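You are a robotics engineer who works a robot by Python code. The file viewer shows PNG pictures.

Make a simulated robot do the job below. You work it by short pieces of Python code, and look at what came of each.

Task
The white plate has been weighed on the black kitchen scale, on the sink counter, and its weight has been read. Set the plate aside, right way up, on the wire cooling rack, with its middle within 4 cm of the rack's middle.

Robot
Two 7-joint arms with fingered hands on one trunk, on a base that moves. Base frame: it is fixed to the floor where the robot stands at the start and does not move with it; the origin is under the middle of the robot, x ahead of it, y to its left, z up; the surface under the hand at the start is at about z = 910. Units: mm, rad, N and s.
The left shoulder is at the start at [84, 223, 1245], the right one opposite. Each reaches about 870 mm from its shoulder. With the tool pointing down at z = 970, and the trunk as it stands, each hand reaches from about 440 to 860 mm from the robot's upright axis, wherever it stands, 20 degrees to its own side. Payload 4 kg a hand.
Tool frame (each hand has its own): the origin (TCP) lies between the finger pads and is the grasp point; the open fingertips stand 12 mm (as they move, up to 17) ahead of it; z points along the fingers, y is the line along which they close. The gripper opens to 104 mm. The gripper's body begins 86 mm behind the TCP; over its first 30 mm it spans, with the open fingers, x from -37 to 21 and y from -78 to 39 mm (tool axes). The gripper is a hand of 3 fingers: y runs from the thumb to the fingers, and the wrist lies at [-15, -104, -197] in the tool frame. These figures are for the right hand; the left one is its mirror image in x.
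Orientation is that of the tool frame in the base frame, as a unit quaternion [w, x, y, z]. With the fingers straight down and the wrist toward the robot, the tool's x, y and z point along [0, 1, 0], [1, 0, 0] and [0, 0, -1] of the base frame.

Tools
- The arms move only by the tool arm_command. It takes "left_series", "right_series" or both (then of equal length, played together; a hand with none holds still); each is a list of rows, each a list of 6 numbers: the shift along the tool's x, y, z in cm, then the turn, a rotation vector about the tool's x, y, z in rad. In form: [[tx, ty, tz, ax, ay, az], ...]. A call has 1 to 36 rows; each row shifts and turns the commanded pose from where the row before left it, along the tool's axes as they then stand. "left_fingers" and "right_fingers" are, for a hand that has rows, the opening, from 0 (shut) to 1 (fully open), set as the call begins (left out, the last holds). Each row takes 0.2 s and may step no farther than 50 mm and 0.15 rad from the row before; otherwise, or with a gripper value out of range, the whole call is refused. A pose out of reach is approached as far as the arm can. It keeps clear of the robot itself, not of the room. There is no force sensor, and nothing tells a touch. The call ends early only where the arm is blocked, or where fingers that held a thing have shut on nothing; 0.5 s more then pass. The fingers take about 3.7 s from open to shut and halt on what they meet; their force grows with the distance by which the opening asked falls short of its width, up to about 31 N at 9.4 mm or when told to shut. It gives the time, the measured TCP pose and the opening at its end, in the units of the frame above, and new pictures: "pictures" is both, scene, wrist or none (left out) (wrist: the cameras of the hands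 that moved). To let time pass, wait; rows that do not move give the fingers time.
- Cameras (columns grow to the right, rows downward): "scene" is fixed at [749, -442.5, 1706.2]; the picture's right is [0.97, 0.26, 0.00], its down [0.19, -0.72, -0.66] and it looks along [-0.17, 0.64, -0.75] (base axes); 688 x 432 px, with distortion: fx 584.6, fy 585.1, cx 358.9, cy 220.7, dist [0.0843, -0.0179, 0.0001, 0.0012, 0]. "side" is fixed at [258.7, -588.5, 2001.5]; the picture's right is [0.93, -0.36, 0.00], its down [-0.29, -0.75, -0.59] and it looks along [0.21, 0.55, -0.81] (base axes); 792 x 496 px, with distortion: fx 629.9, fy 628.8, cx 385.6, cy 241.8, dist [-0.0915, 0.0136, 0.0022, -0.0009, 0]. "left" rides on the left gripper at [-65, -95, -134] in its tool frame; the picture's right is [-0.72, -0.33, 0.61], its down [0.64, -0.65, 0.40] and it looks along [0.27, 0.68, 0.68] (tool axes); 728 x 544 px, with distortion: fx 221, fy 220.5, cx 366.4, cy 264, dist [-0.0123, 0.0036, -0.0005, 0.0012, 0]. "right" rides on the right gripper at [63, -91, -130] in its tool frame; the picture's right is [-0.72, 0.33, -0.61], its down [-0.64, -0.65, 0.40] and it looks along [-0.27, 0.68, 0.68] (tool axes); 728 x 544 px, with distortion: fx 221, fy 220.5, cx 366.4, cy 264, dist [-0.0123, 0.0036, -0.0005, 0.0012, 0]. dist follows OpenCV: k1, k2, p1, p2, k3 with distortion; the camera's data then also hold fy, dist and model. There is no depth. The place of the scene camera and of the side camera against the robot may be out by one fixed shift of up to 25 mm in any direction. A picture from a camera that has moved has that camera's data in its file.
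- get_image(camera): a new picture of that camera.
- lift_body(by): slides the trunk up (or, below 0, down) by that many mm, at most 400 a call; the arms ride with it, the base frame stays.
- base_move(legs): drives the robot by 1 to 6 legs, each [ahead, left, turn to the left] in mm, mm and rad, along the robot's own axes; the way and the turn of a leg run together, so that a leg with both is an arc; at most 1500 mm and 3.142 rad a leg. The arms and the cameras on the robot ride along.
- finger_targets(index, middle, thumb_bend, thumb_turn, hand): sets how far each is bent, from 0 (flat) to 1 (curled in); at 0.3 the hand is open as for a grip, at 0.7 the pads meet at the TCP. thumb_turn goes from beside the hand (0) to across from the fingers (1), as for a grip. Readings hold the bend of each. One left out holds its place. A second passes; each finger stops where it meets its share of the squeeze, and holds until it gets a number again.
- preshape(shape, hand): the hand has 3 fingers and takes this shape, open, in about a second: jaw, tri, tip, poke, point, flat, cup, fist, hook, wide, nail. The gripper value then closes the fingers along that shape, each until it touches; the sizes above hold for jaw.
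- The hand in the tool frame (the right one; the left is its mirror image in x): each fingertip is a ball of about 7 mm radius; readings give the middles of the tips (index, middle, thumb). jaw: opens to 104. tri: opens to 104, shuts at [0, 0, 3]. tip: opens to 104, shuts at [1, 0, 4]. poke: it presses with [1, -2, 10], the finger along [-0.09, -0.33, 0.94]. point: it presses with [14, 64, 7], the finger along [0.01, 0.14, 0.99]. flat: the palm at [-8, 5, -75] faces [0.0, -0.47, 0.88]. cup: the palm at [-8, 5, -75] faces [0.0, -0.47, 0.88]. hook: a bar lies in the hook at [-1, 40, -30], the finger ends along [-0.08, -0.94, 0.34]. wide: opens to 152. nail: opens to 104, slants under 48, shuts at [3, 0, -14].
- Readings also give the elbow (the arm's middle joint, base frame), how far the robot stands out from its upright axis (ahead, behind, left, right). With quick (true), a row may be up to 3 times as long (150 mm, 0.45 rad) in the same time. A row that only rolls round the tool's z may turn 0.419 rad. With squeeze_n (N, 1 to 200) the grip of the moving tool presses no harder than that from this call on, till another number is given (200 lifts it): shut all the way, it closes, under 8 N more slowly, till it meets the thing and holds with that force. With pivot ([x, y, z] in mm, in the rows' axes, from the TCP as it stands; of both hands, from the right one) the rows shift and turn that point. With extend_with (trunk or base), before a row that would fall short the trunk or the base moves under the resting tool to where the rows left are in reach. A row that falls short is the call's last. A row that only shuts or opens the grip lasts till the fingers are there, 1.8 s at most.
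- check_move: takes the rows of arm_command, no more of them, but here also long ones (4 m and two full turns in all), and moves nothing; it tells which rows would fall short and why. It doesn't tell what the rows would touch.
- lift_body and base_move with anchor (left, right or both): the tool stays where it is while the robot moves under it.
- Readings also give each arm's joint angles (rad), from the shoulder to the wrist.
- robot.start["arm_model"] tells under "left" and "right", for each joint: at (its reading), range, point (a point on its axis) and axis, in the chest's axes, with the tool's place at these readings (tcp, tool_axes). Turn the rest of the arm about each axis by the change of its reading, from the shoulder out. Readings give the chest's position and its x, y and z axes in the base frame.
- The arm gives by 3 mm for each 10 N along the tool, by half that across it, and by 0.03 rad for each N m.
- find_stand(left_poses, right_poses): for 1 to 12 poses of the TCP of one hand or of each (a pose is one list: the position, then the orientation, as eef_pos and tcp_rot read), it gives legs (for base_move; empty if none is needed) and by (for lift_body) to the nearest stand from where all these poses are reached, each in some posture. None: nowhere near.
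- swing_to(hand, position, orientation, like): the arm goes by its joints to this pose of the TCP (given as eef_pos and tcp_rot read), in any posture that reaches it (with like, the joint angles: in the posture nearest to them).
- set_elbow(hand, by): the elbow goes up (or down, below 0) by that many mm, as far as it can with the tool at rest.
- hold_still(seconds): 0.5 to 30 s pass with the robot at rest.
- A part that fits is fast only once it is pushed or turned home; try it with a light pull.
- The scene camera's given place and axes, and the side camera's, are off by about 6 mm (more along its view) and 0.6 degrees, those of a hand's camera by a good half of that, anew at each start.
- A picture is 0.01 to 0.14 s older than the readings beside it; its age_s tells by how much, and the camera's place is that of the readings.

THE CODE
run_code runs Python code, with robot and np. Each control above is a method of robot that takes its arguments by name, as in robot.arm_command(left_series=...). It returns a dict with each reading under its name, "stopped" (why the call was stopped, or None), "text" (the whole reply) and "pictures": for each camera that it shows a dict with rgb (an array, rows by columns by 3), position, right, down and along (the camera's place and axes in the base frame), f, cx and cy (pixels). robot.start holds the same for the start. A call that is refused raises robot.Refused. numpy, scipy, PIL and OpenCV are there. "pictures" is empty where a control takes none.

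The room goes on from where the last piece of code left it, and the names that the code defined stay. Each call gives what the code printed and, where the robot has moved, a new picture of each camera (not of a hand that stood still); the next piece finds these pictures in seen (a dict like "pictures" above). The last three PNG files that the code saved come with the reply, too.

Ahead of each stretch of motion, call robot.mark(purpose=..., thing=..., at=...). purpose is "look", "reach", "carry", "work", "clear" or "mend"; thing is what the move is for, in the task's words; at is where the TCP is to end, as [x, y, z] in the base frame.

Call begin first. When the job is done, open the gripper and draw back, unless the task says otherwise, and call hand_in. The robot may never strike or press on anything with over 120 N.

Request:
begin()

```text
The code runs in /workdir/runs/start0.
time: 0.0
left_eef_pos: [532.9, 301.2, 1187.1]
left_tcp_rot: [0.0, 0.707, 0.707, -0.002]
left_finger_gap: 103.8
left_shape: jaw
left_bend: [0.3, 0.3, 0.3, 0.97]
left_fingertips: [[-5.5, 58.1, 2.9], [10.0, 59.3, 4.4], [0.2, -59.0, 2.4]]
left_joint angles: [0.731, 1.127, -0.063, 2.061, 1.121, -1.806, 0.668]
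left_elbow: [253.4, 487.9, 1180.2]
right_eef_pos: [567.4, -189.3, 1211.2]
right_tcp_rot: [0.0, 0.708, 0.706, 0.0]
right_finger_gap: 103.5
right_shape: jaw
right_bend: [0.3, 0.3, 0.3, 0.97]
right_fingertips: [[6.3, 58.1, 3.4], [-10.7, 58.8, 4.1], [0.5, -58.6, 1.9]]
right_joint angles: [1.703, 1.36, -1.281, 1.993, 1.412, -1.321, 1.068]
right_elbow: [273.5, -462.4, 1370.9]
trunk travel left (down, up): [-655.0, 285.0]
robot x, y, heading: [3.0, 1.0, 0.0]
stands out: [644.0, 306.0, 571.0, 533.0]
chest position: [4.0, -0.1, 1238.7]
chest axes: [[1.0, 0.0, -0.0025], [0.0, 1.0, -0.0003], [0.0025, 0.0003, 1.0]]
at 0 s; pictures: scene, right, left, side
```

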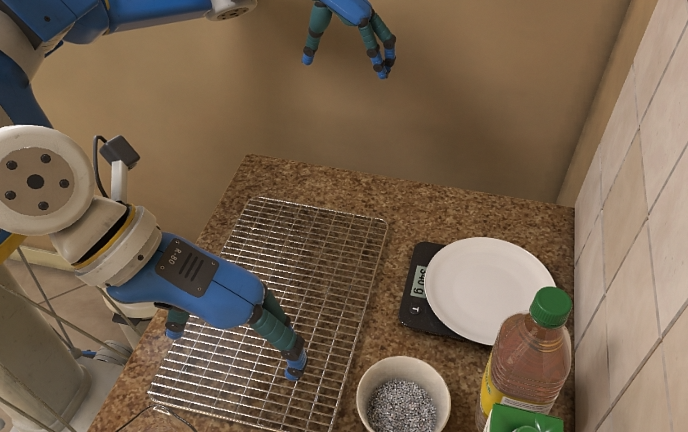

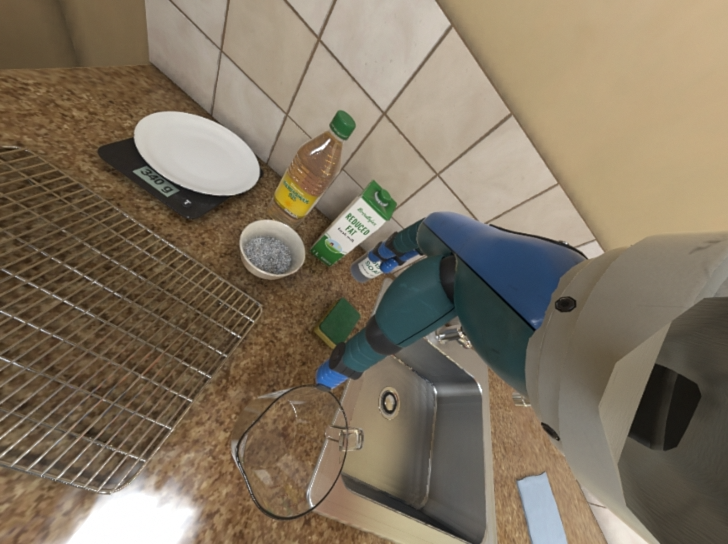

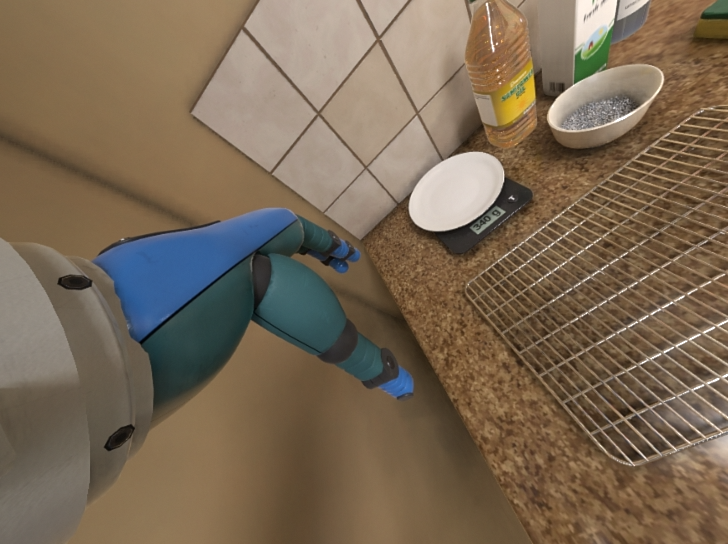

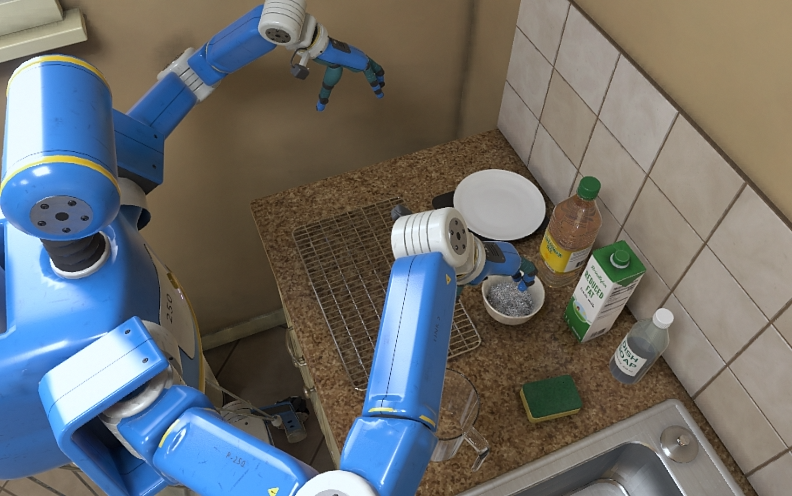

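```python
import numpy as np, cv2, json
from PIL import Image
S=robot.start
print(S.keys())
for k,v in S['pictures'].items():
    print(k,{a:(b if a!='rgb' else b.shape) for a,b in v.items()})
    Image.fromarray(v['rgb']).save(f's_{k}.png')
print(S['arm_model'])
import os; print(os.getcwd(), os.listdir('.'))
```

```text
dict_keys(['stopped', 'text', 'time', 'left_eef_pos', 'left_tcp_rot', 'left_finger_gap', 'left_shape', 'left_bend', 'left_fingertips', 'left_joint angles', 'left_elbow', 'right_eef_pos', 'right_tcp_rot', 'right_finger_gap', 'right_shape', 'right_bend', 'right_fingertips', 'right_joint angles', 'right_elbow', 'trunk travel left (down, up)', 'robot x, y, heading', 'stands out', 'chest position', 'chest axes', 'pictures', 'arm_model'])
scene {'position': array([ 749. , -442.5, 1706.2]), 'right': array([0.966 , 0.2587, 0.    ]), 'down': array([ 0.1932, -0.7215, -0.6649]), 'along': array([-0.172 ,  0.6423, -0.7469]), 'f': 584.6, 'cx': 358.9, 'cy': 220.7, 'fy': 585.1, 'dist': array([ 0.0843, -0.0179,  0.0001,  0.0012,  0.    ]), 'model': 'radial', 'age_s': 0.104, 'rgb': (432, 688, 3)}
right {'position': array([ 476.3, -124.8, 1342.4]), 'right': array([ 0.3248, -0.7206,  0.6125]), 'down': array([-0.6536, -0.6392, -0.4052]), 'along': array([ 0.6835, -0.2687, -0.6787]), 'f': 221.0, 'cx': 366.4, 'cy': 264.0, 'fy': 220.5, 'dist': array([-0.0123,  0.0036, -0.0005,  0.0012,  0.    ]), 'model': 'radial', 'age_s': 0.081, 'rgb': (544, 728, 3)}
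left {'position': array([ 438. ,  237.7, 1320.8]), 'right': array([-0.3265, -0.7206, -0.6117]), 'down': array([-0.6542,  0.6393, -0.4039]), 'along': array([ 0.6822,  0.2683, -0.6803]), 'f': 221.0, 'cx': 366.4, 'cy': 264.0, 'fy': 220.5, 'dist': array([-0.0123,  0.0036, -0.0005,  0.0012,  0.    ]), 'model': 'radial', 'age_s': 0.094, 'rgb': (544, 728, 3)}
side {'position': array([ 258.7, -588.5, 2001.5]), 'right': array([ 0.9337, -0.3581,  0.    ]), 'down': array([-0.2888, -0.7529, -0.5914]), 'along': array([ 0.2118,  0.5521, -0.8064]), 'f': 629.9, 'cx': 385.6, 'cy': 241.8, 'fy': 628.8, 'dist': array([-0.0915,  0.0136,  0.0022, -0.0009,  0.    ]), 'model': 'radial', 'age_s': 0.099, 'rgb': (496, 792, 3)}
{'left': {'at': [0.73182, 1.12696, -0.06196, 2.06054, 1.12085, -1.80642, 0.66759], 'range': [[-1.15192, 2.96706], [-0.40143, 2.56563], [-2.56563, 2.56563], [0.03491, 2.51327], [-2.86234, 2.86234], [-2.00713, 2.00713], [-3.00197, 3.00197]], 'point': [[66.9, 154.6, 1.1], [80.8, 223.0, 6.2], [124.2, 304.8, -19.0], [248.9, 488.8, -59.9], [319.7, 446.6, 7.8], [421.4, 315.7, 148.8], [454.7, 315.7, 105.0]], 'axis': [[0.0007, -0.9552, -0.2958], [0.7424, -0.1977, 0.6401], [-0.4531, -0.852, 0.2624], [0.4466, -0.4717, -0.7603], [-0.4677, 0.6014, -0.6478], [-0.4927, -0.7858, -0.3739], [-0.6043, -0.0001, 0.7967]], 'slides': [False, False, False, False, False, False, False], 'tcp': [526.5, 300.6, -48.1], 'tool_axes': [[-0.0008, 1.0, -0.0004], [1.0, 0.0008, 0.0032], [0.0032, -0.0004, -1.0]]}, 'right': {'at': [1.70274, 1.35874, -1.28037, 1.99317, 1.41197, -1.32191, 1.06867], 'range': [[-1.15192, 2.96706], [-0.40143, 2.56563], [-2.56563, 2.56563], [0.03491, 2.51327], [-2.86234, 2.86234], [-2.00713, 2.00713], [-3.00197, 3.00197]], 'point': [[66.9, -155.4, 1.0], [87.4, -218.5, 23.4], [133.9, -296.6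, 54.1], [266.2, -462.0, 133.0], [342.6, -390.4, 153.7], [456.1, -205.7, 172.7], [489.4, -205.7, 128.9]], 'axis': [[-0.0007, -0.9554, 0.2952], [0.134, -0.2926, -0.9468], [0.4849, -0.8139, 0.3202], [-0.3759, 0.1366, 0.9165], [0.5215, 0.8488, 0.0874], [0.6969, -0.4828, 0.5302], [0.6055, 0.0001, -0.7958]], 'slides': [False, False, False, False, False, False, False], 'tcp': [561.5, -190.5, -24.1], 'tool_axes': [[0.0014, 1.0, 0.0011], [1.0, -0.0014, 0.0047], [0.0047, 0.0011, -1.0]]}}
/workdir/runs/start0 ['now.json', '.link', 's_left.png', '.new', '.mark', '.shown', 's_scene.png', 'printed.txt', 's_side.png', 'pics', 's_right.png']
at 0 s; pictures: s_right.png, s_left.png, s_side.png
```

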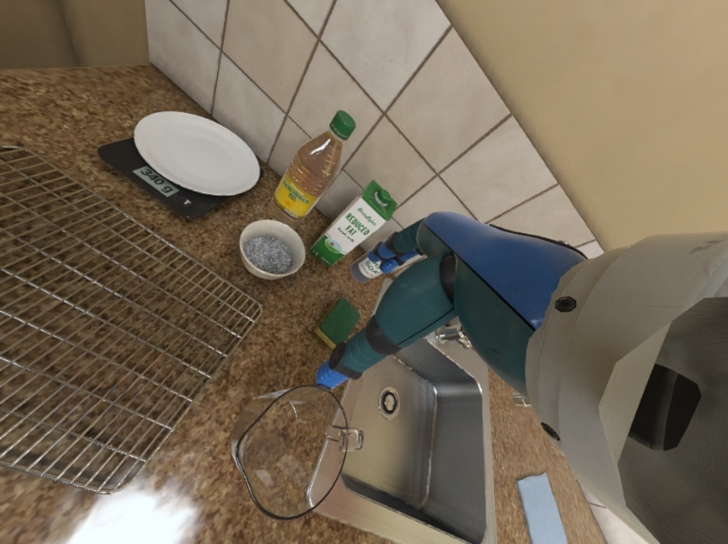

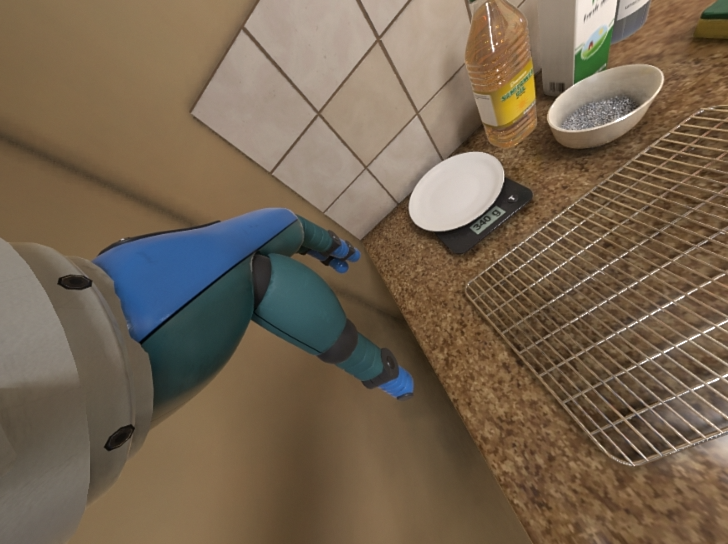

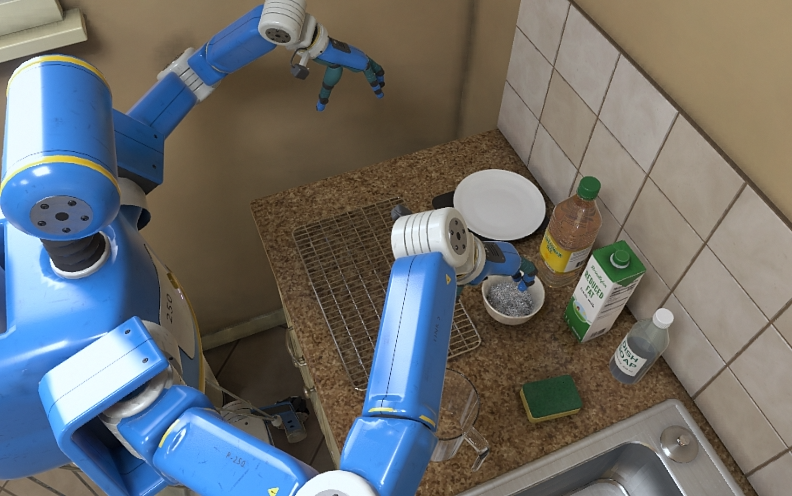

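```python
def crop(img,x0,y0,x1,y1,s,name):
    im=Image.fromarray(img).crop((x0,y0,x1,y1)).resize(((x1-x0)*s,(y1-y0)*s),Image.BICUBIC); im.save(name)
P=S['pictures']
crop(P['scene']['rgb'],380,210,590,370,5,'c1.png')
crop(P['right']['rgb'],85,90,285,240,5,'c2.png')
crop(P['left']['rgb'],390,135,550,265,6,'c3.png')
```

```text
at 0 s; pictures: c1.png, c2.png, c3.png
```

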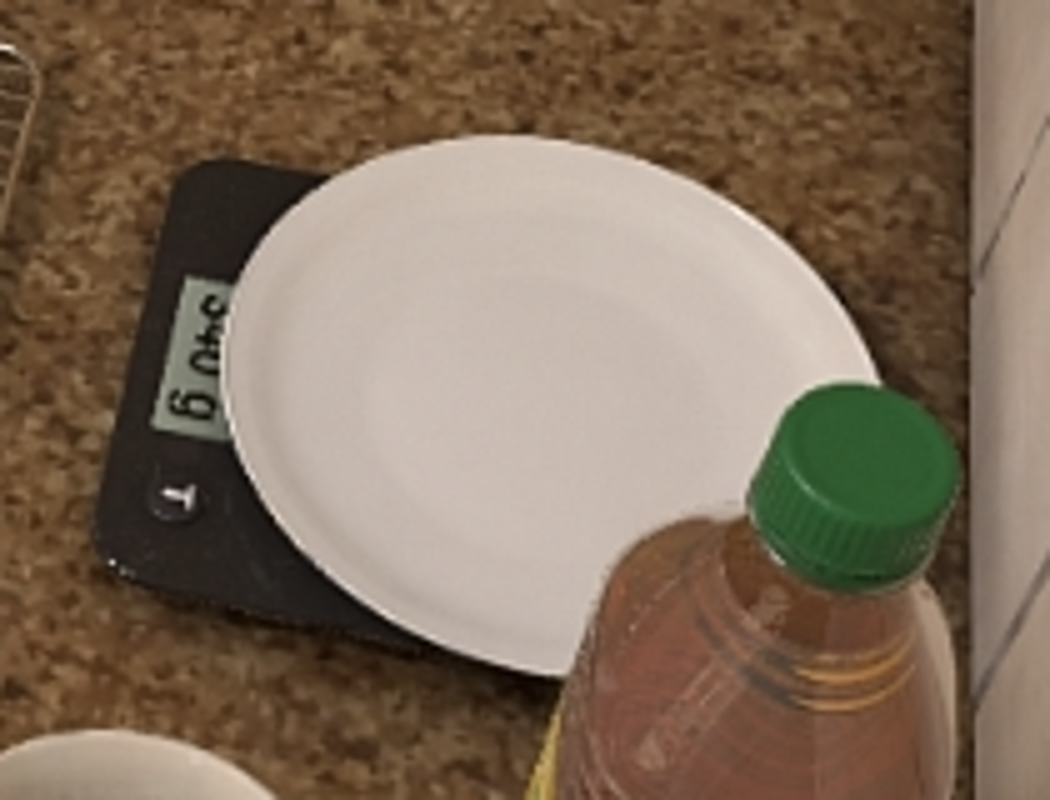

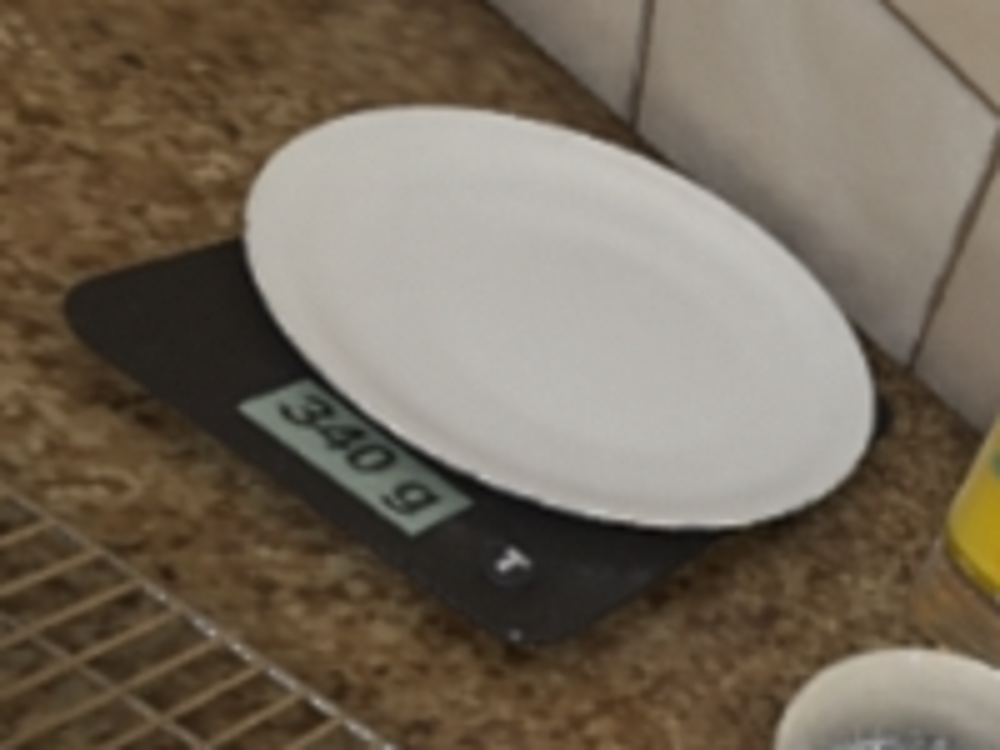

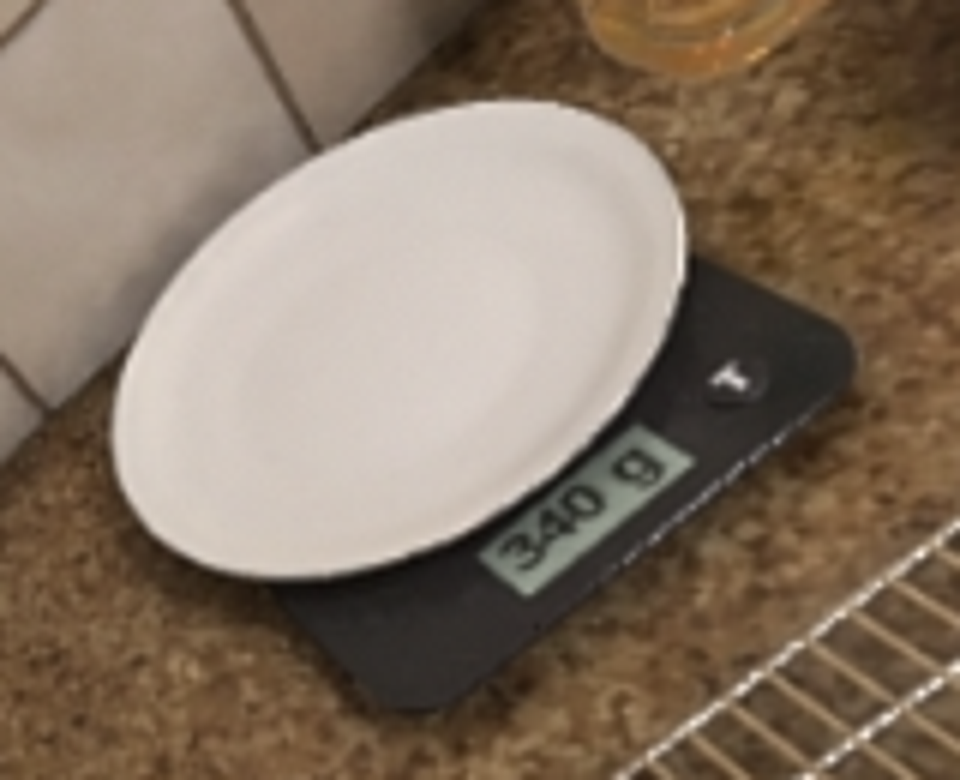

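```python
from scipy.optimize import least_squares
from scipy.spatial.transform import Rotation as Rot
def KR(c):
    K=np.array([[c['f'],0,c['cx']],[0,c['fy'],c['cy']],[0,0,1.]])
    R=np.array([c['right'],c['down'],c['along']],float)
    u,_,vt=np.linalg.svd(R); return K,u@vt
def proj(c,X):
    K,R=KR(c); X=np.atleast_2d(np.array(X,float))
    Xc=(X-c['position'])@R.T
    p,_=cv2.projectPoints(Xc,np.zeros(3),np.zeros(3),K,np.array(c['dist'],float)); return p[:,0]
def rays(c,px):
    K,R=KR(c); px=np.atleast_2d(np.array(px,float))
    u=cv2.undistortPointsIter(px[:,None,:],K,np.array(c['dist'],float),None,None,(3,100,1e-9))[:,0]
    d=np.c_[u,np.ones(len(u))]@R; return d/np.linalg.norm(d,axis=1)[:,None]
def onz(c,px,z):
    d=rays(c,px); t=(z-c['position'][2])/d[:,2]; return c['position']+d*t[:,None]
def tri(obs):
    A=np.zeros((3,3));b=np.zeros(3)
    for c,p in obs:
        d=rays(c,p)[0]; M=np.eye(3)-np.outer(d,d); A+=M;b+=M@c['position']
    X=np.linalg.solve(A,b); return X,[np.round(proj(c,X)[0]-p,1) for c,p in obs]
np.set_printoptions(precision=1,suppress=True)
def contour(img,seed,thr=140):
    g=cv2.resize(img,None,fx=4,fy=4,interpolation=cv2.INTER_CUBIC)
    m=(g.min(axis=2)>thr).astype(np.uint8)
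    m=cv2.morphologyEx(m,cv2.MORPH_OPEN,np.ones((9,9),np.uint8))
    n,l=cv2.connectedComponents(m); m=(l==l[seed[1]*4,seed[0]*4]).astype(np.uint8)
    c=max(cv2.findContours(m,cv2.RETR_EXTERNAL,cv2.CHAIN_APPROX_NONE)[0],key=len)[:,0]
    return (c+0.5)/4-0.5
cont={'scene':contour(P['scene']['rgb'],(480,285),120),'side':contour(P['side']['rgb'],(500,200),120),'right':contour(P['right']['rgb'],(195,150),115),'left':contour(P['left']['rgb'],(455,190),125)}
tiles=[]
for k,c in cont.items():
    im=cv2.resize(P[k]['rgb'],None,fx=4,fy=4,interpolation=cv2.INTER_CUBIC)
    for p in c[::4]: cv2.circle(im,tuple(((p+.5)*4).astype(int)),1,(255,0,0),-1)
    ce={'scene':(490,290),'side':(500,205),'right':(195,152),'left':(457,192)}[k]
    tiles.append(im[(ce[1]-70)*4:(ce[1]+70)*4,(ce[0]-85)*4:(ce[0]+85)*4])
    print(k,len(c))
Image.fromarray(np.vstack([np.hstack(tiles[:2]),np.hstack(tiles[2:])])).save('c1.png')
# T button
print('T',tri([(P['right'],(85+511/5-.5,90+562/5-.5)),(P['left'],(390+732/6-.5,135+379/6-.5))]))
print('T',tri([(P['right'],(85+511/5-.5,90+562/5-.5)),(P['left'],(390+732/6-.5,135+379/6-.5)),(P['scene'],(380+178/5-.5,210+496/5-.5))]))
```

```text
scene 1350
side 1920
right 1189
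left 979
T (array([712.4,  73. , 924.1]), [array([-0.,  0.]), array([-0., -0.])])
T (array([706.9,  72.1, 929.1]), [array([-2.1,  0.1]), array([ 2.3, -0.7]), array([ 2.9, -0.3])])
at 0 s; pictures: c1.png
```

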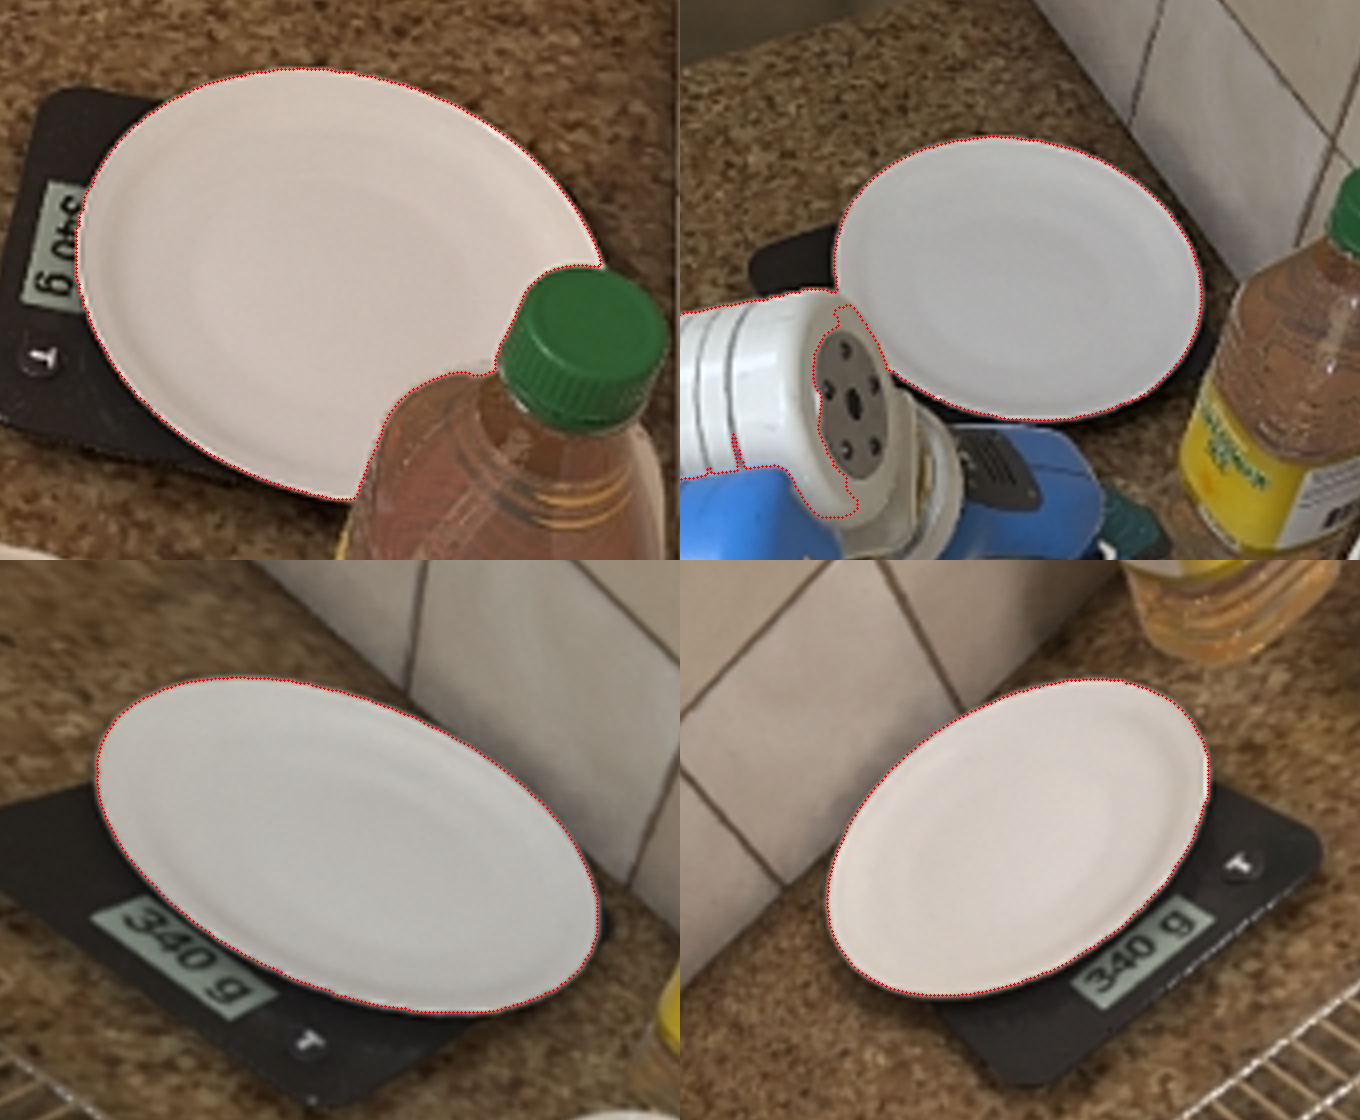

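```python
c=cont['scene']; 
def keep_scene(c):
    return c[~((c[:,0]>490)&(c[:,1]>283))&~((c[:,0]<428)&(c[:,1]>263)&(c[:,1]<300))]
cs={'scene':keep_scene(cont['scene']),'right':cont['right'],'left':cont['left']}
c=cont['side']; cs['side']=c[((c[:,0]>470)&(c[:,1]<245))|((c[:,1]<203)&(c[:,0]>450))]
def fitc(keys):
    def r(p):
        return np.concatenate([np.linalg.norm(onz(P[k],cs[k][::6],p[2])[:,:2]-p[:2],axis=1)-p[3] for k in keys])
    s=least_squares(r,[800,120,945,95],loss='soft_l1'); return s.x,np.std(s.fun)
for keys in (['right','left'],['scene','side'],['right','left','scene','side']): print(keys,fitc(keys))
for k in cs:
    for z in (935,945,955):
        X=onz(P[k],cs[k][::6],z)[:,:2]
        s=least_squares(lambda p:np.linalg.norm(X-p[:2],axis=1)-p[2],[800,120,95]); print(k,z,s.x,np.std(s.fun).round(2))
crop(P['scene']['rgb'],130,140,420,432,4,'c1.png')
crop(P['right']['rgb'],0,130,300,510,3,'c2.png')
crop(P['left']['rgb'],440,80,728,490,3,'c3.png')
```

```text
['right', 'left'] (array([815.5, 129.7, 941.3, 100.5]), np.float64(2.5717229400839132))
['scene', 'side'] (array([807.9, 141.4, 941.5,  99.4]), np.float64(5.701024725568503))
['right', 'left', 'scene', 'side'] (array([808.9, 130.3, 948.5, 100.2]), np.float64(5.525371640582053))
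scene 935 [809.  138.2 104. ] 0.23
scene 945 [808.2 130.6 102.7] 0.22
scene 955 [807.4 123.1 101.3] 0.22
right 935 [819.8 133.9 101.1] 0.57
right 945 [811.4 127.5  98.6] 0.55
right 955 [802.9 121.2  96.1] 0.54
left 935 [825.4 128.6 105. ] 0.57
left 945 [815.4 131.5 102.3] 0.55
left 955 [805.3 134.3  99.5] 0.54
side 935 [811.  152.4 101.7] 0.38
side 945 [805.8 145.4 100.8] 0.38
side 955 [800.6 138.5  99.8] 0.38
at 0 s; pictures: c1.png, c2.png, c3.png
```

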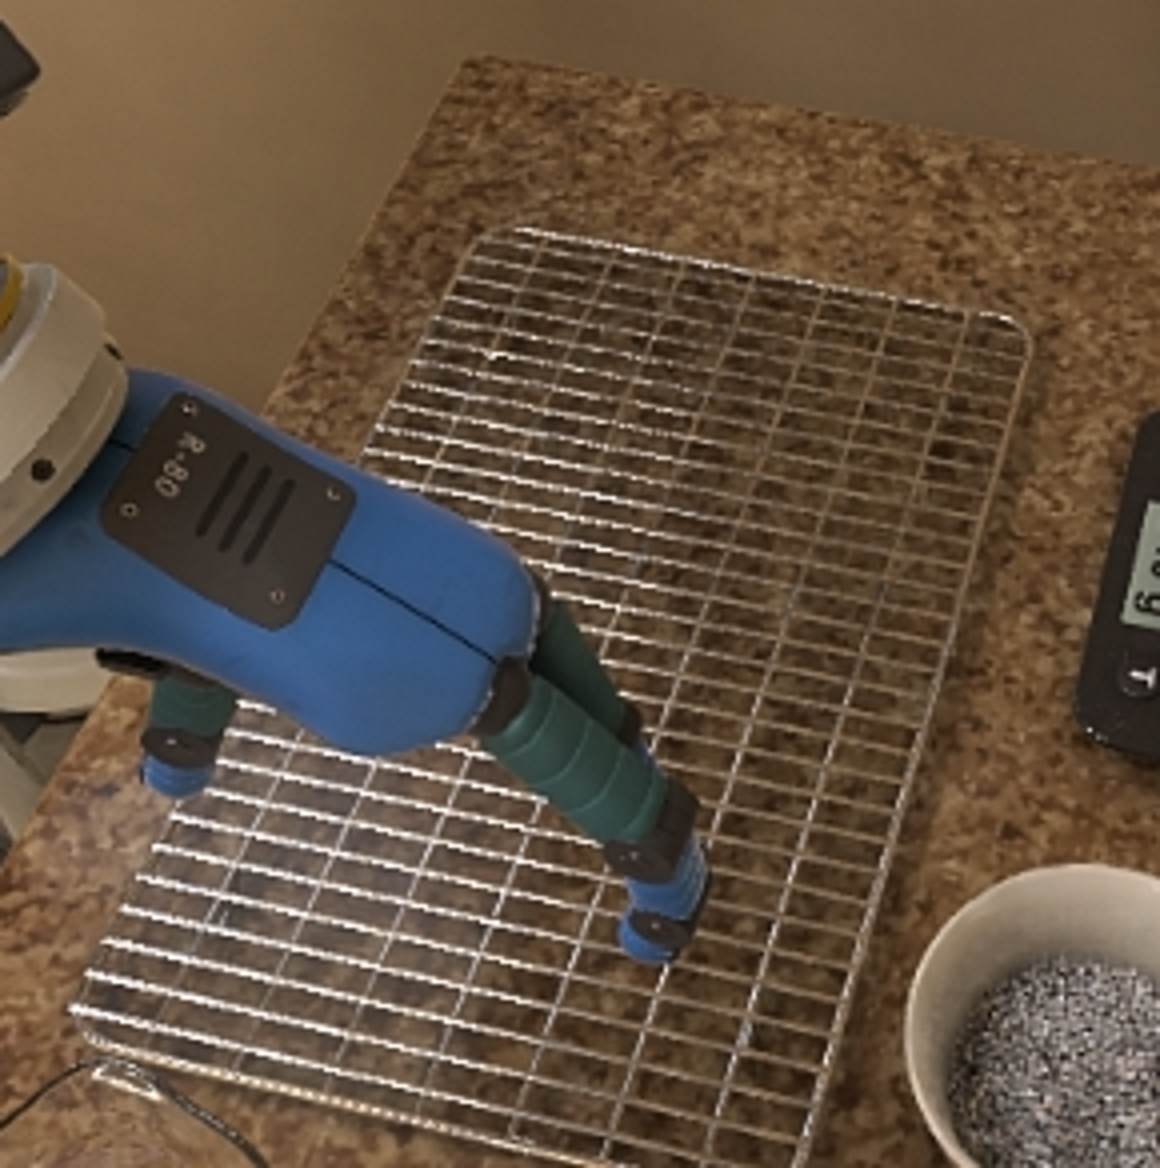

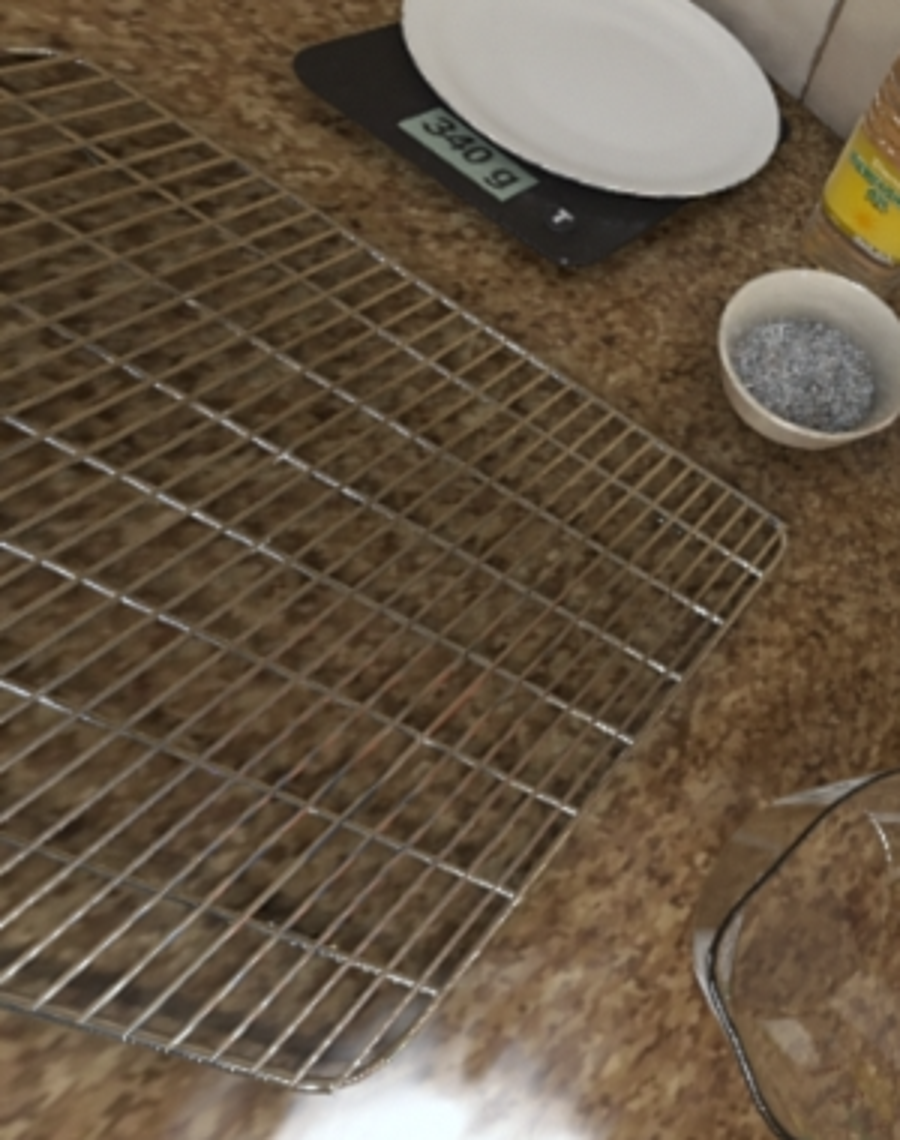

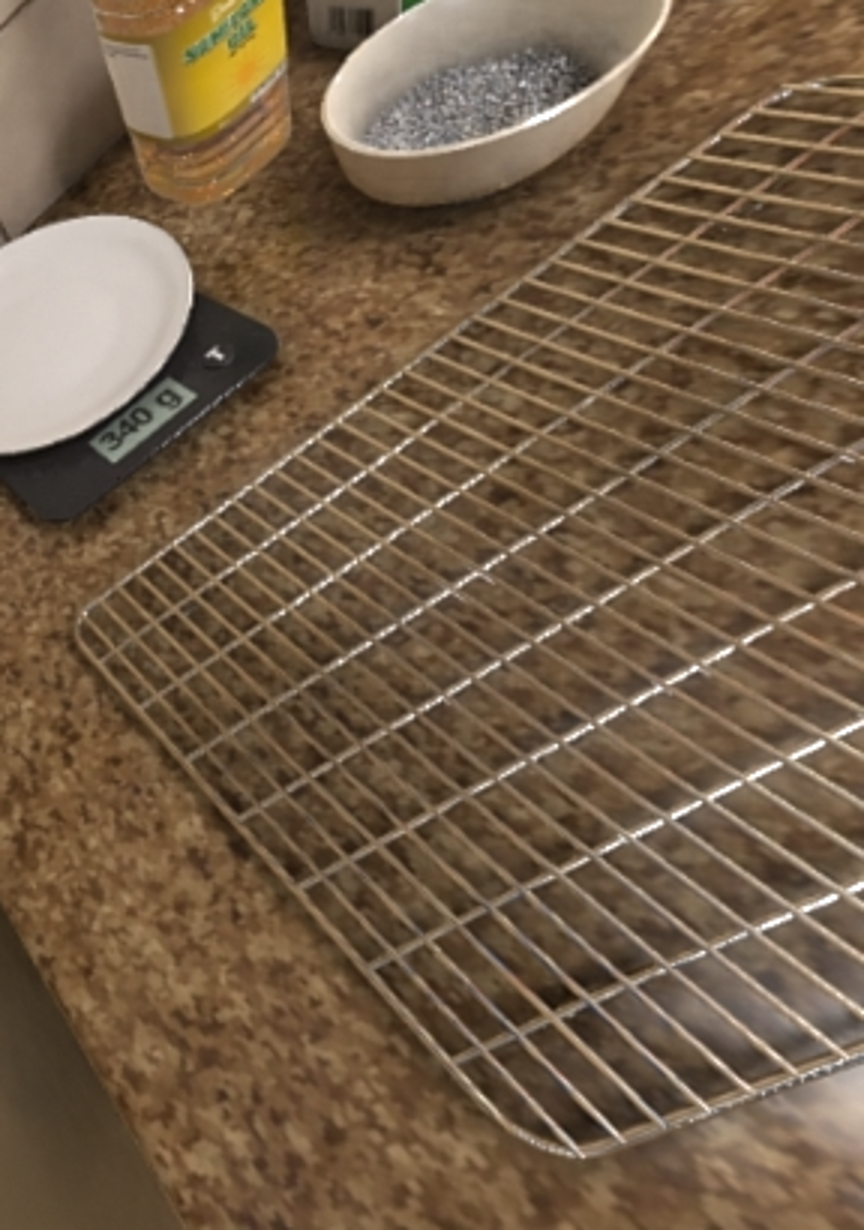

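```python
crop(P['side']['rgb'],240,160,500,410,5,'c1.png')
crop(P['side']['rgb'],280,20,420,130,7,'c2.png')
crop(P['scene']['rgb'],280,0,420,100,7,'c3.png')
def Rq(q): return Rot.from_quat([q[1],q[2],q[3],q[0]]).as_matrix()
for h in ('left','right'):
    T=np.array(S[h+'_eef_pos'])+np.array(S[h+'_fingertips'])@Rq(S[h+'_tcp_rot']).T
    print(h,T)
    for k in ('scene','side',h): print(k,proj(P[k],T).tolist())
```

```text
left [[ 591.   295.7 1184.1]
 [ 592.2  311.2 1182.5]
 [ 473.9  301.4 1184.9]]
scene [[384.2076363513967, 78.22694021672731], [387.2787646134942, 73.4276802220177], [311.80067838217957, 64.13389089529602]]
side [[382.2766037963525, 99.01137300243255], [380.0423319336512, 94.58437500902548], [323.85683509572357, 111.51172923645916]]
left [[357.99698208651375, 255.9429090725125], [347.5258912178177, 265.9810139593247], [408.42349763981053, 382.2118417797765]]
right [[ 625.5 -183.2 1207.8]
 [ 626.2 -200.2 1207.1]
 [ 508.8 -188.6 1209.3]]
scene [[304.2194871866486, 347.06778055186794], [299.0880711838523, 363.39904850078017], [188.524631641938, 324.1102833325631]]
side [[516.9973711541625, 280.59844800816495], [522.6529512647481, 289.68574296686074], [447.8204526737847, 307.31368014139093]]
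right [[374.95440379955045, 258.00145068160685], [387.13682530191466, 269.17890531067906], [324.1606721341913, 388.28394242933865]]
at 0 s; pictures: c1.png, c2.png, c3.png
```

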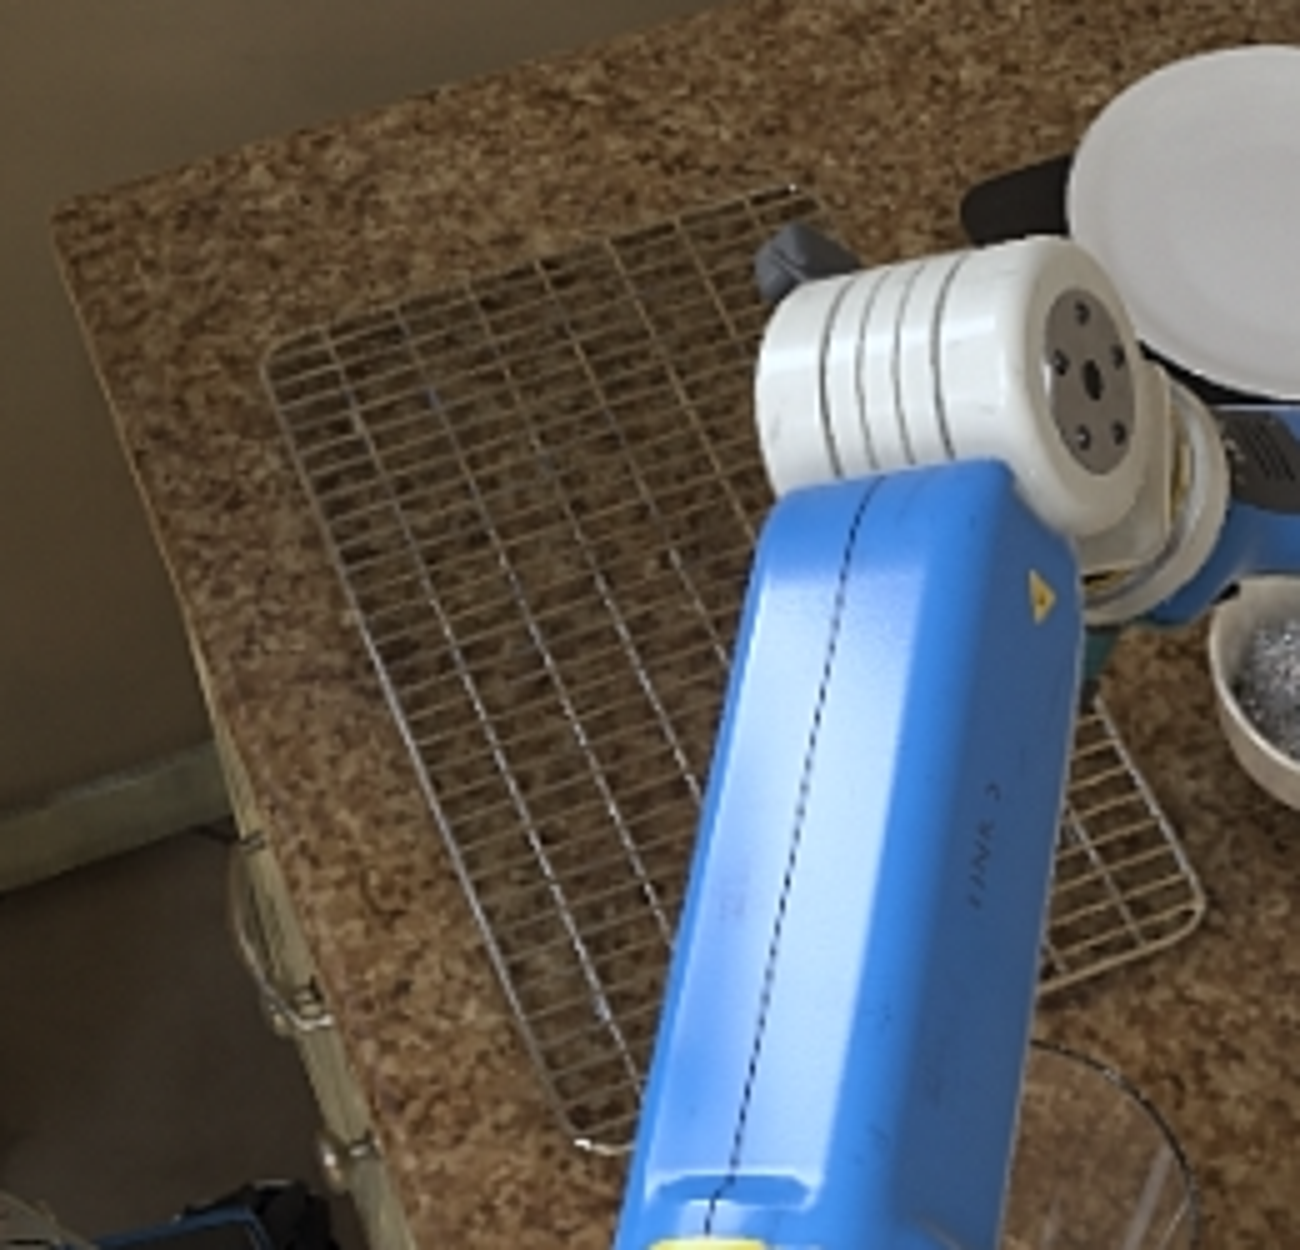

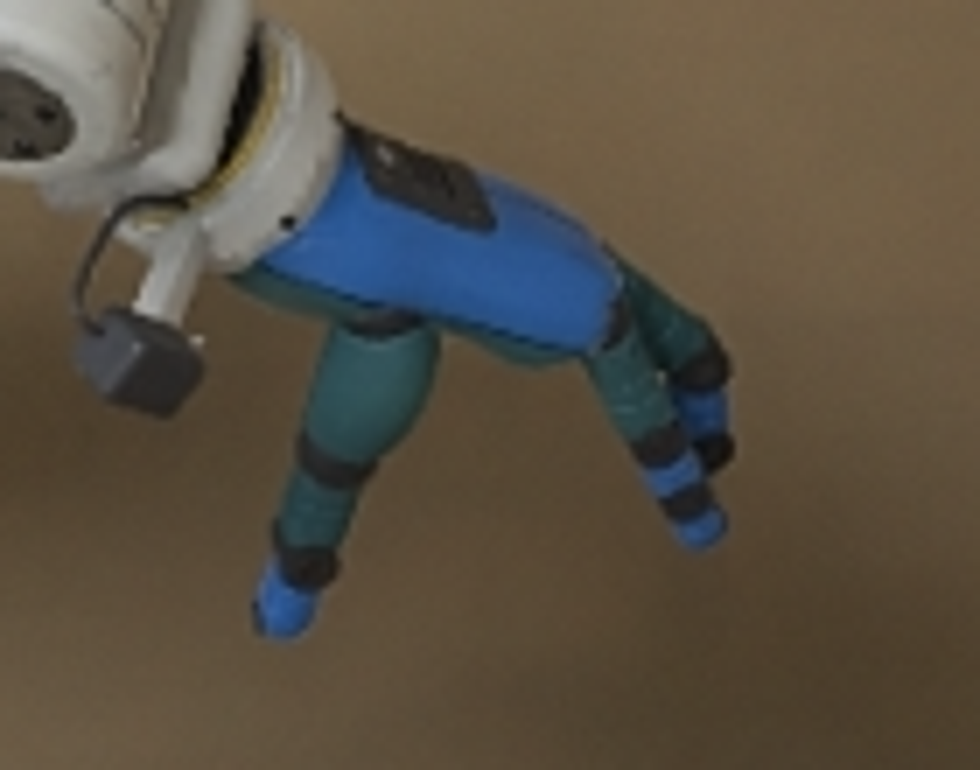

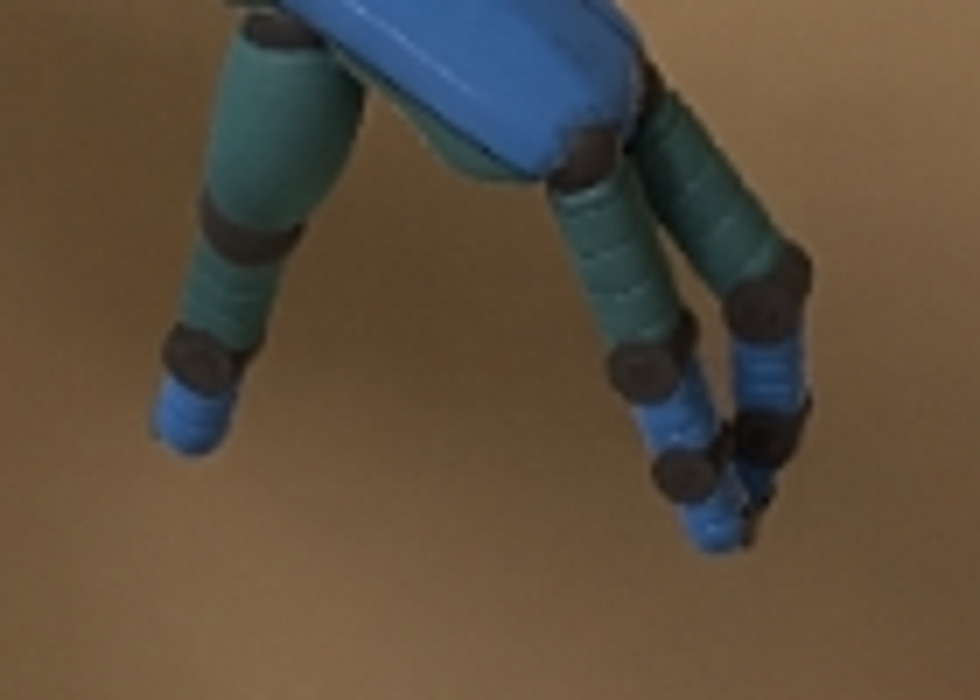

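```python
def cp(x0,y0,s): return lambda u,v:(x0+u/s-.5,y0+v/s-.5)
r5=cp(85,90,5); l6=cp(390,135,6); s5=cp(380,210,5); s4=cp(130,140,4); r3=cp(0,130,3); l3=cp(440,80,3); d5=cp(240,160,5); d7=cp(280,20,7); s7=cp(280,0,7)
obs={}
obs['T']={'right':r5(511,562),'left':l6(732,379),'scene':s5(178,496)}
obs['dNL']={'right':r5(239,404),'left':l6(527,598),'scene':s5(187,277)}
obs['dFL']={'right':r5(310,379),'left':l6(477,556)}
obs['dFR']={'right':r5(473,504),'left':l6(638,425)}
obs['dNR']={'right':r5(416,537),'left':l6(696,463),'scene':s5(151,429)}
L=[(101,661),(142,708),(188,761),(239,821),(299,889),(370,969),(451,1062)]
Sc=[(968,312),(896,298),(824,285),(754,272),(684,259),(614,246),(546,233)]
Sd=[(746,197),(677,218),(608,239),(538,260),(468,282),(397,304),(326,327)]
for i in range(7): obs[f'rf{i}']={'left':l3(*L[i]),'scene':s4(*Sc[i]),'side':d5(*Sd[i])}
Rr=[(762,576),(722,624),(681,680),(633,743),(578,815),(515,898),(437,994)]
for i in range(7): obs[f'rn{i}']={'right':r3(*Rr[i])}
obs['rn0']['side']=d5(1144,950); obs['rn1']['side']=d5(1064,982)
obs['rn2']['scene']=s4(512,1143); obs['rn3']['scene']=s4(418,1120); obs['rn4']['scene']=s4(324,1098); obs['rn5']['scene']=s4(232,1077)
obs['cc']={'side':d5(52,207),'scene':s4(466,57)}
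obs['cw']={'side':(498,128.5),'right':(150,64),'left':(361,240),'scene':(574.5,207.5)}
known={}
TL=np.array(S['left_eef_pos'])+np.array(S['left_fingertips'])@Rq(S['left_tcp_rot']).T
TR=np.array(S['right_eef_pos'])+np.array(S['right_fingertips'])@Rq(S['right_tcp_rot']).T
known=[(TL[2],'side',d7(285,612)),(TL[0],'side',d7(700,527)),(TL[2],'scene',s7(192,422)),(TL[0],'scene',s7(715,525)),(TR[2],'scene',s4(178,768)),(TR[1],'scene',s4(648,935))]
names=list(obs); cams=['scene','side','left','right']
def adj(c,p):
    c=dict(c); R=Rot.from_rotvec(p[3:6]).as_matrix()
    c['position']=c['position']+p[:3]
    for a in ('right','down','along'): c[a]=R@c[a]
    return c
X0=[]
for n in names:
    if len(obs[n])>1: X0.append(tri([(P[k],p) for k,p in obs[n].items()])[0])
    else: k=list(obs[n])[0]; X0.append(onz(P[k],obs[n][k],930)[0])
def unpack(x):
    C={k:adj(P[k],x[6*i:6*i+6]) for i,k in enumerate(cams)}
    return C,x[24:28],x[28:31],x[31:].reshape(-1,3)
def res(x):
    C,pl,zs,X=unpack(x); r=[]
    for i,k in enumerate(cams):
        r+=list(x[6*i:6*i+3]/(12 if i<2 else 2.5))+list(x[6*i+3:6*i+6]/(0.008 if i<2 else 0.0045))
        r+=list((np.linalg.norm(onz(C[k],cs[k][::40],pl[2])[:,:2]-pl[:2],axis=1)-pl[3])/1.5)
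    for n,Xn in zip(names,X):
        for k,p in obs[n].items(): r+=list((proj(C[k],Xn)[0]-p)/0.6)
        if n[0]=='r': r.append((Xn[2]-zs[0])/.2)
        if n[0]=='d': r.append((Xn[2]-zs[1])/.2)
        if n[0]=='c': r.append((Xn[2]-zs[2])/.2)
    for Xk,k,p in known: r+=list((proj(C[k],Xk)[0]-p)/1.5)
    return np.array(r)
x0=np.r_[np.zeros(24),[813,130,943,100],[930,925,910],np.ravel(X0)]
sol=least_squares(res,x0,x_scale=np.r_[np.tile([1,1,1,.001,.001,.001],4),np.ones(len(x0)-24)],loss='soft_l1')
C,pl,zs,X=unpack(sol.x)
print('cost',sol.cost,len(sol.fun)); print('plate',pl,'z rack,scale,counter',zs)
for i,k in enumerate(cams): print(k,sol.x[6*i:6*i+3],np.degrees(sol.x[6*i+3:6*i+6]).round(2).tolist())
for n,Xn in zip(names,X): print(n,Xn,{k:(proj(C[k],Xn)[0]-p).round(1).tolist() for k,p in obs[n].items()})
cov=np.linalg.inv(sol.jac.T@sol.jac); print(np.sqrt(np.diag(cov))[24:31])
```

```text
cost 21.12297543394762 259
plate [806.4 133.5 947.4  99.7] z rack,scale,counter [923.5 926.5 901.9]
scene [ -2.   20.2 -19.5] [-0.04, -0.06, -0.15]
side [ 2.   3.8 -3.5] [-0.46, -0.18, -0.0]
left [ 1.6 -1.2 -2.9] [-0.04, 0.43, 0.21]
right [-6.7  1.2  9.3] [0.11, 0.35, 0.05]
T [704.3  76.7 929.7] {'right': [-0.2, -0.0], 'left': [0.1, -0.0], 'scene': [0.2, 0.0]}
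dNL [690.7 161.8 926.5] {'right': [-0.2, 0.3], 'left': [-0.2, -0.2], 'scene': [0.1, 0.1]}
dFL [714.9 162.  926.5] {'right': [-0.0, 0.1], 'left': [-0.1, -0.1]}
dFR [715.2 101.5 926.5] {'right': [-0.0, 0.1], 'left': [-0.1, 0.0]}
dNR [691.3 100.5 926.5] {'right': [-0.5, -0.2], 'left': [0.2, -0.4], 'scene': [0.2, 0.2]}
rf0 [593.7 246.1 923.5] {'left': [0.0, 0.3], 'scene': [0.2, 0.1], 'side': [0.1, 0.1]}
rf1 [560.8 245.7 923.5] {'left': [-0.1, 0.2], 'scene': [0.0, 0.2], 'side': [0.1, 0.1]}
rf2 [528.  245.2 923.5] {'left': [-0.1, 0.0], 'scene': [0.0, 0.1], 'side': [-0.1, 0.1]}
rf3 [495.4 245.1 923.5] {'left': [-0.0, -0.1], 'scene': [0.0, -0.1], 'side': [-0.1, 0.0]}
rf4 [462.9 244.5 923.5] {'left': [0.0, -0.1], 'scene': [0.1, 0.0], 'side': [-0.2, -0.0]}
rf5 [430.1 243.8 923.5] {'left': [-0.0, -0.1], 'scene': [0.1, 0.1], 'side': [-0.4, 0.1]}
rf6 [398.  243.5 923.5] {'left': [0.1, -0.1], 'scene': [0.2, 0.1], 'side': [-0.4, -0.3]}
rn0 [ 601.1 -148.9  923.5] {'right': [0.3, 0.2], 'side': [-0.1, -0.5]}
rn1 [ 568.2 -148.7  923.5] {'right': [0.3, 0.4], 'side': [-0.1, -1.3]}
rn2 [ 536.4 -149.8  923.5] {'right': [0.3, -0.1], 'scene': [-0.2, -0.3]}
rn3 [ 503.6 -150.5  923.5] {'right': [0.1, -0.1], 'scene': [-0.2, -0.1]}
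rn4 [ 470.7 -151.4  923.5] {'right': [-0.1, -0.0], 'scene': [0.0, 0.1]}
rn5 [ 438.1 -152.5  923.5] {'right': [-0.2, 0.0], 'scene': [0.1, 0.3]}
rn6 [ 405.5 -152.3  923.5] {'right': [0.0, -0.0]}
cc [305.3 368.  901.9] {'side': [0.3, 0.3], 'scene': [-0.1, -0.6]}
cw [938.  382.8 902. ] {'side': [-0.5, -0.5], 'right': [1.0, 0.1], 'left': [-0.0, 0.8], 'scene': [-0.1, 0.1]}
[2.2 2.2 3.3 0.6 3.2 3.2 4.4]
at 0 s; pictures: none, as the robot has not moved
```

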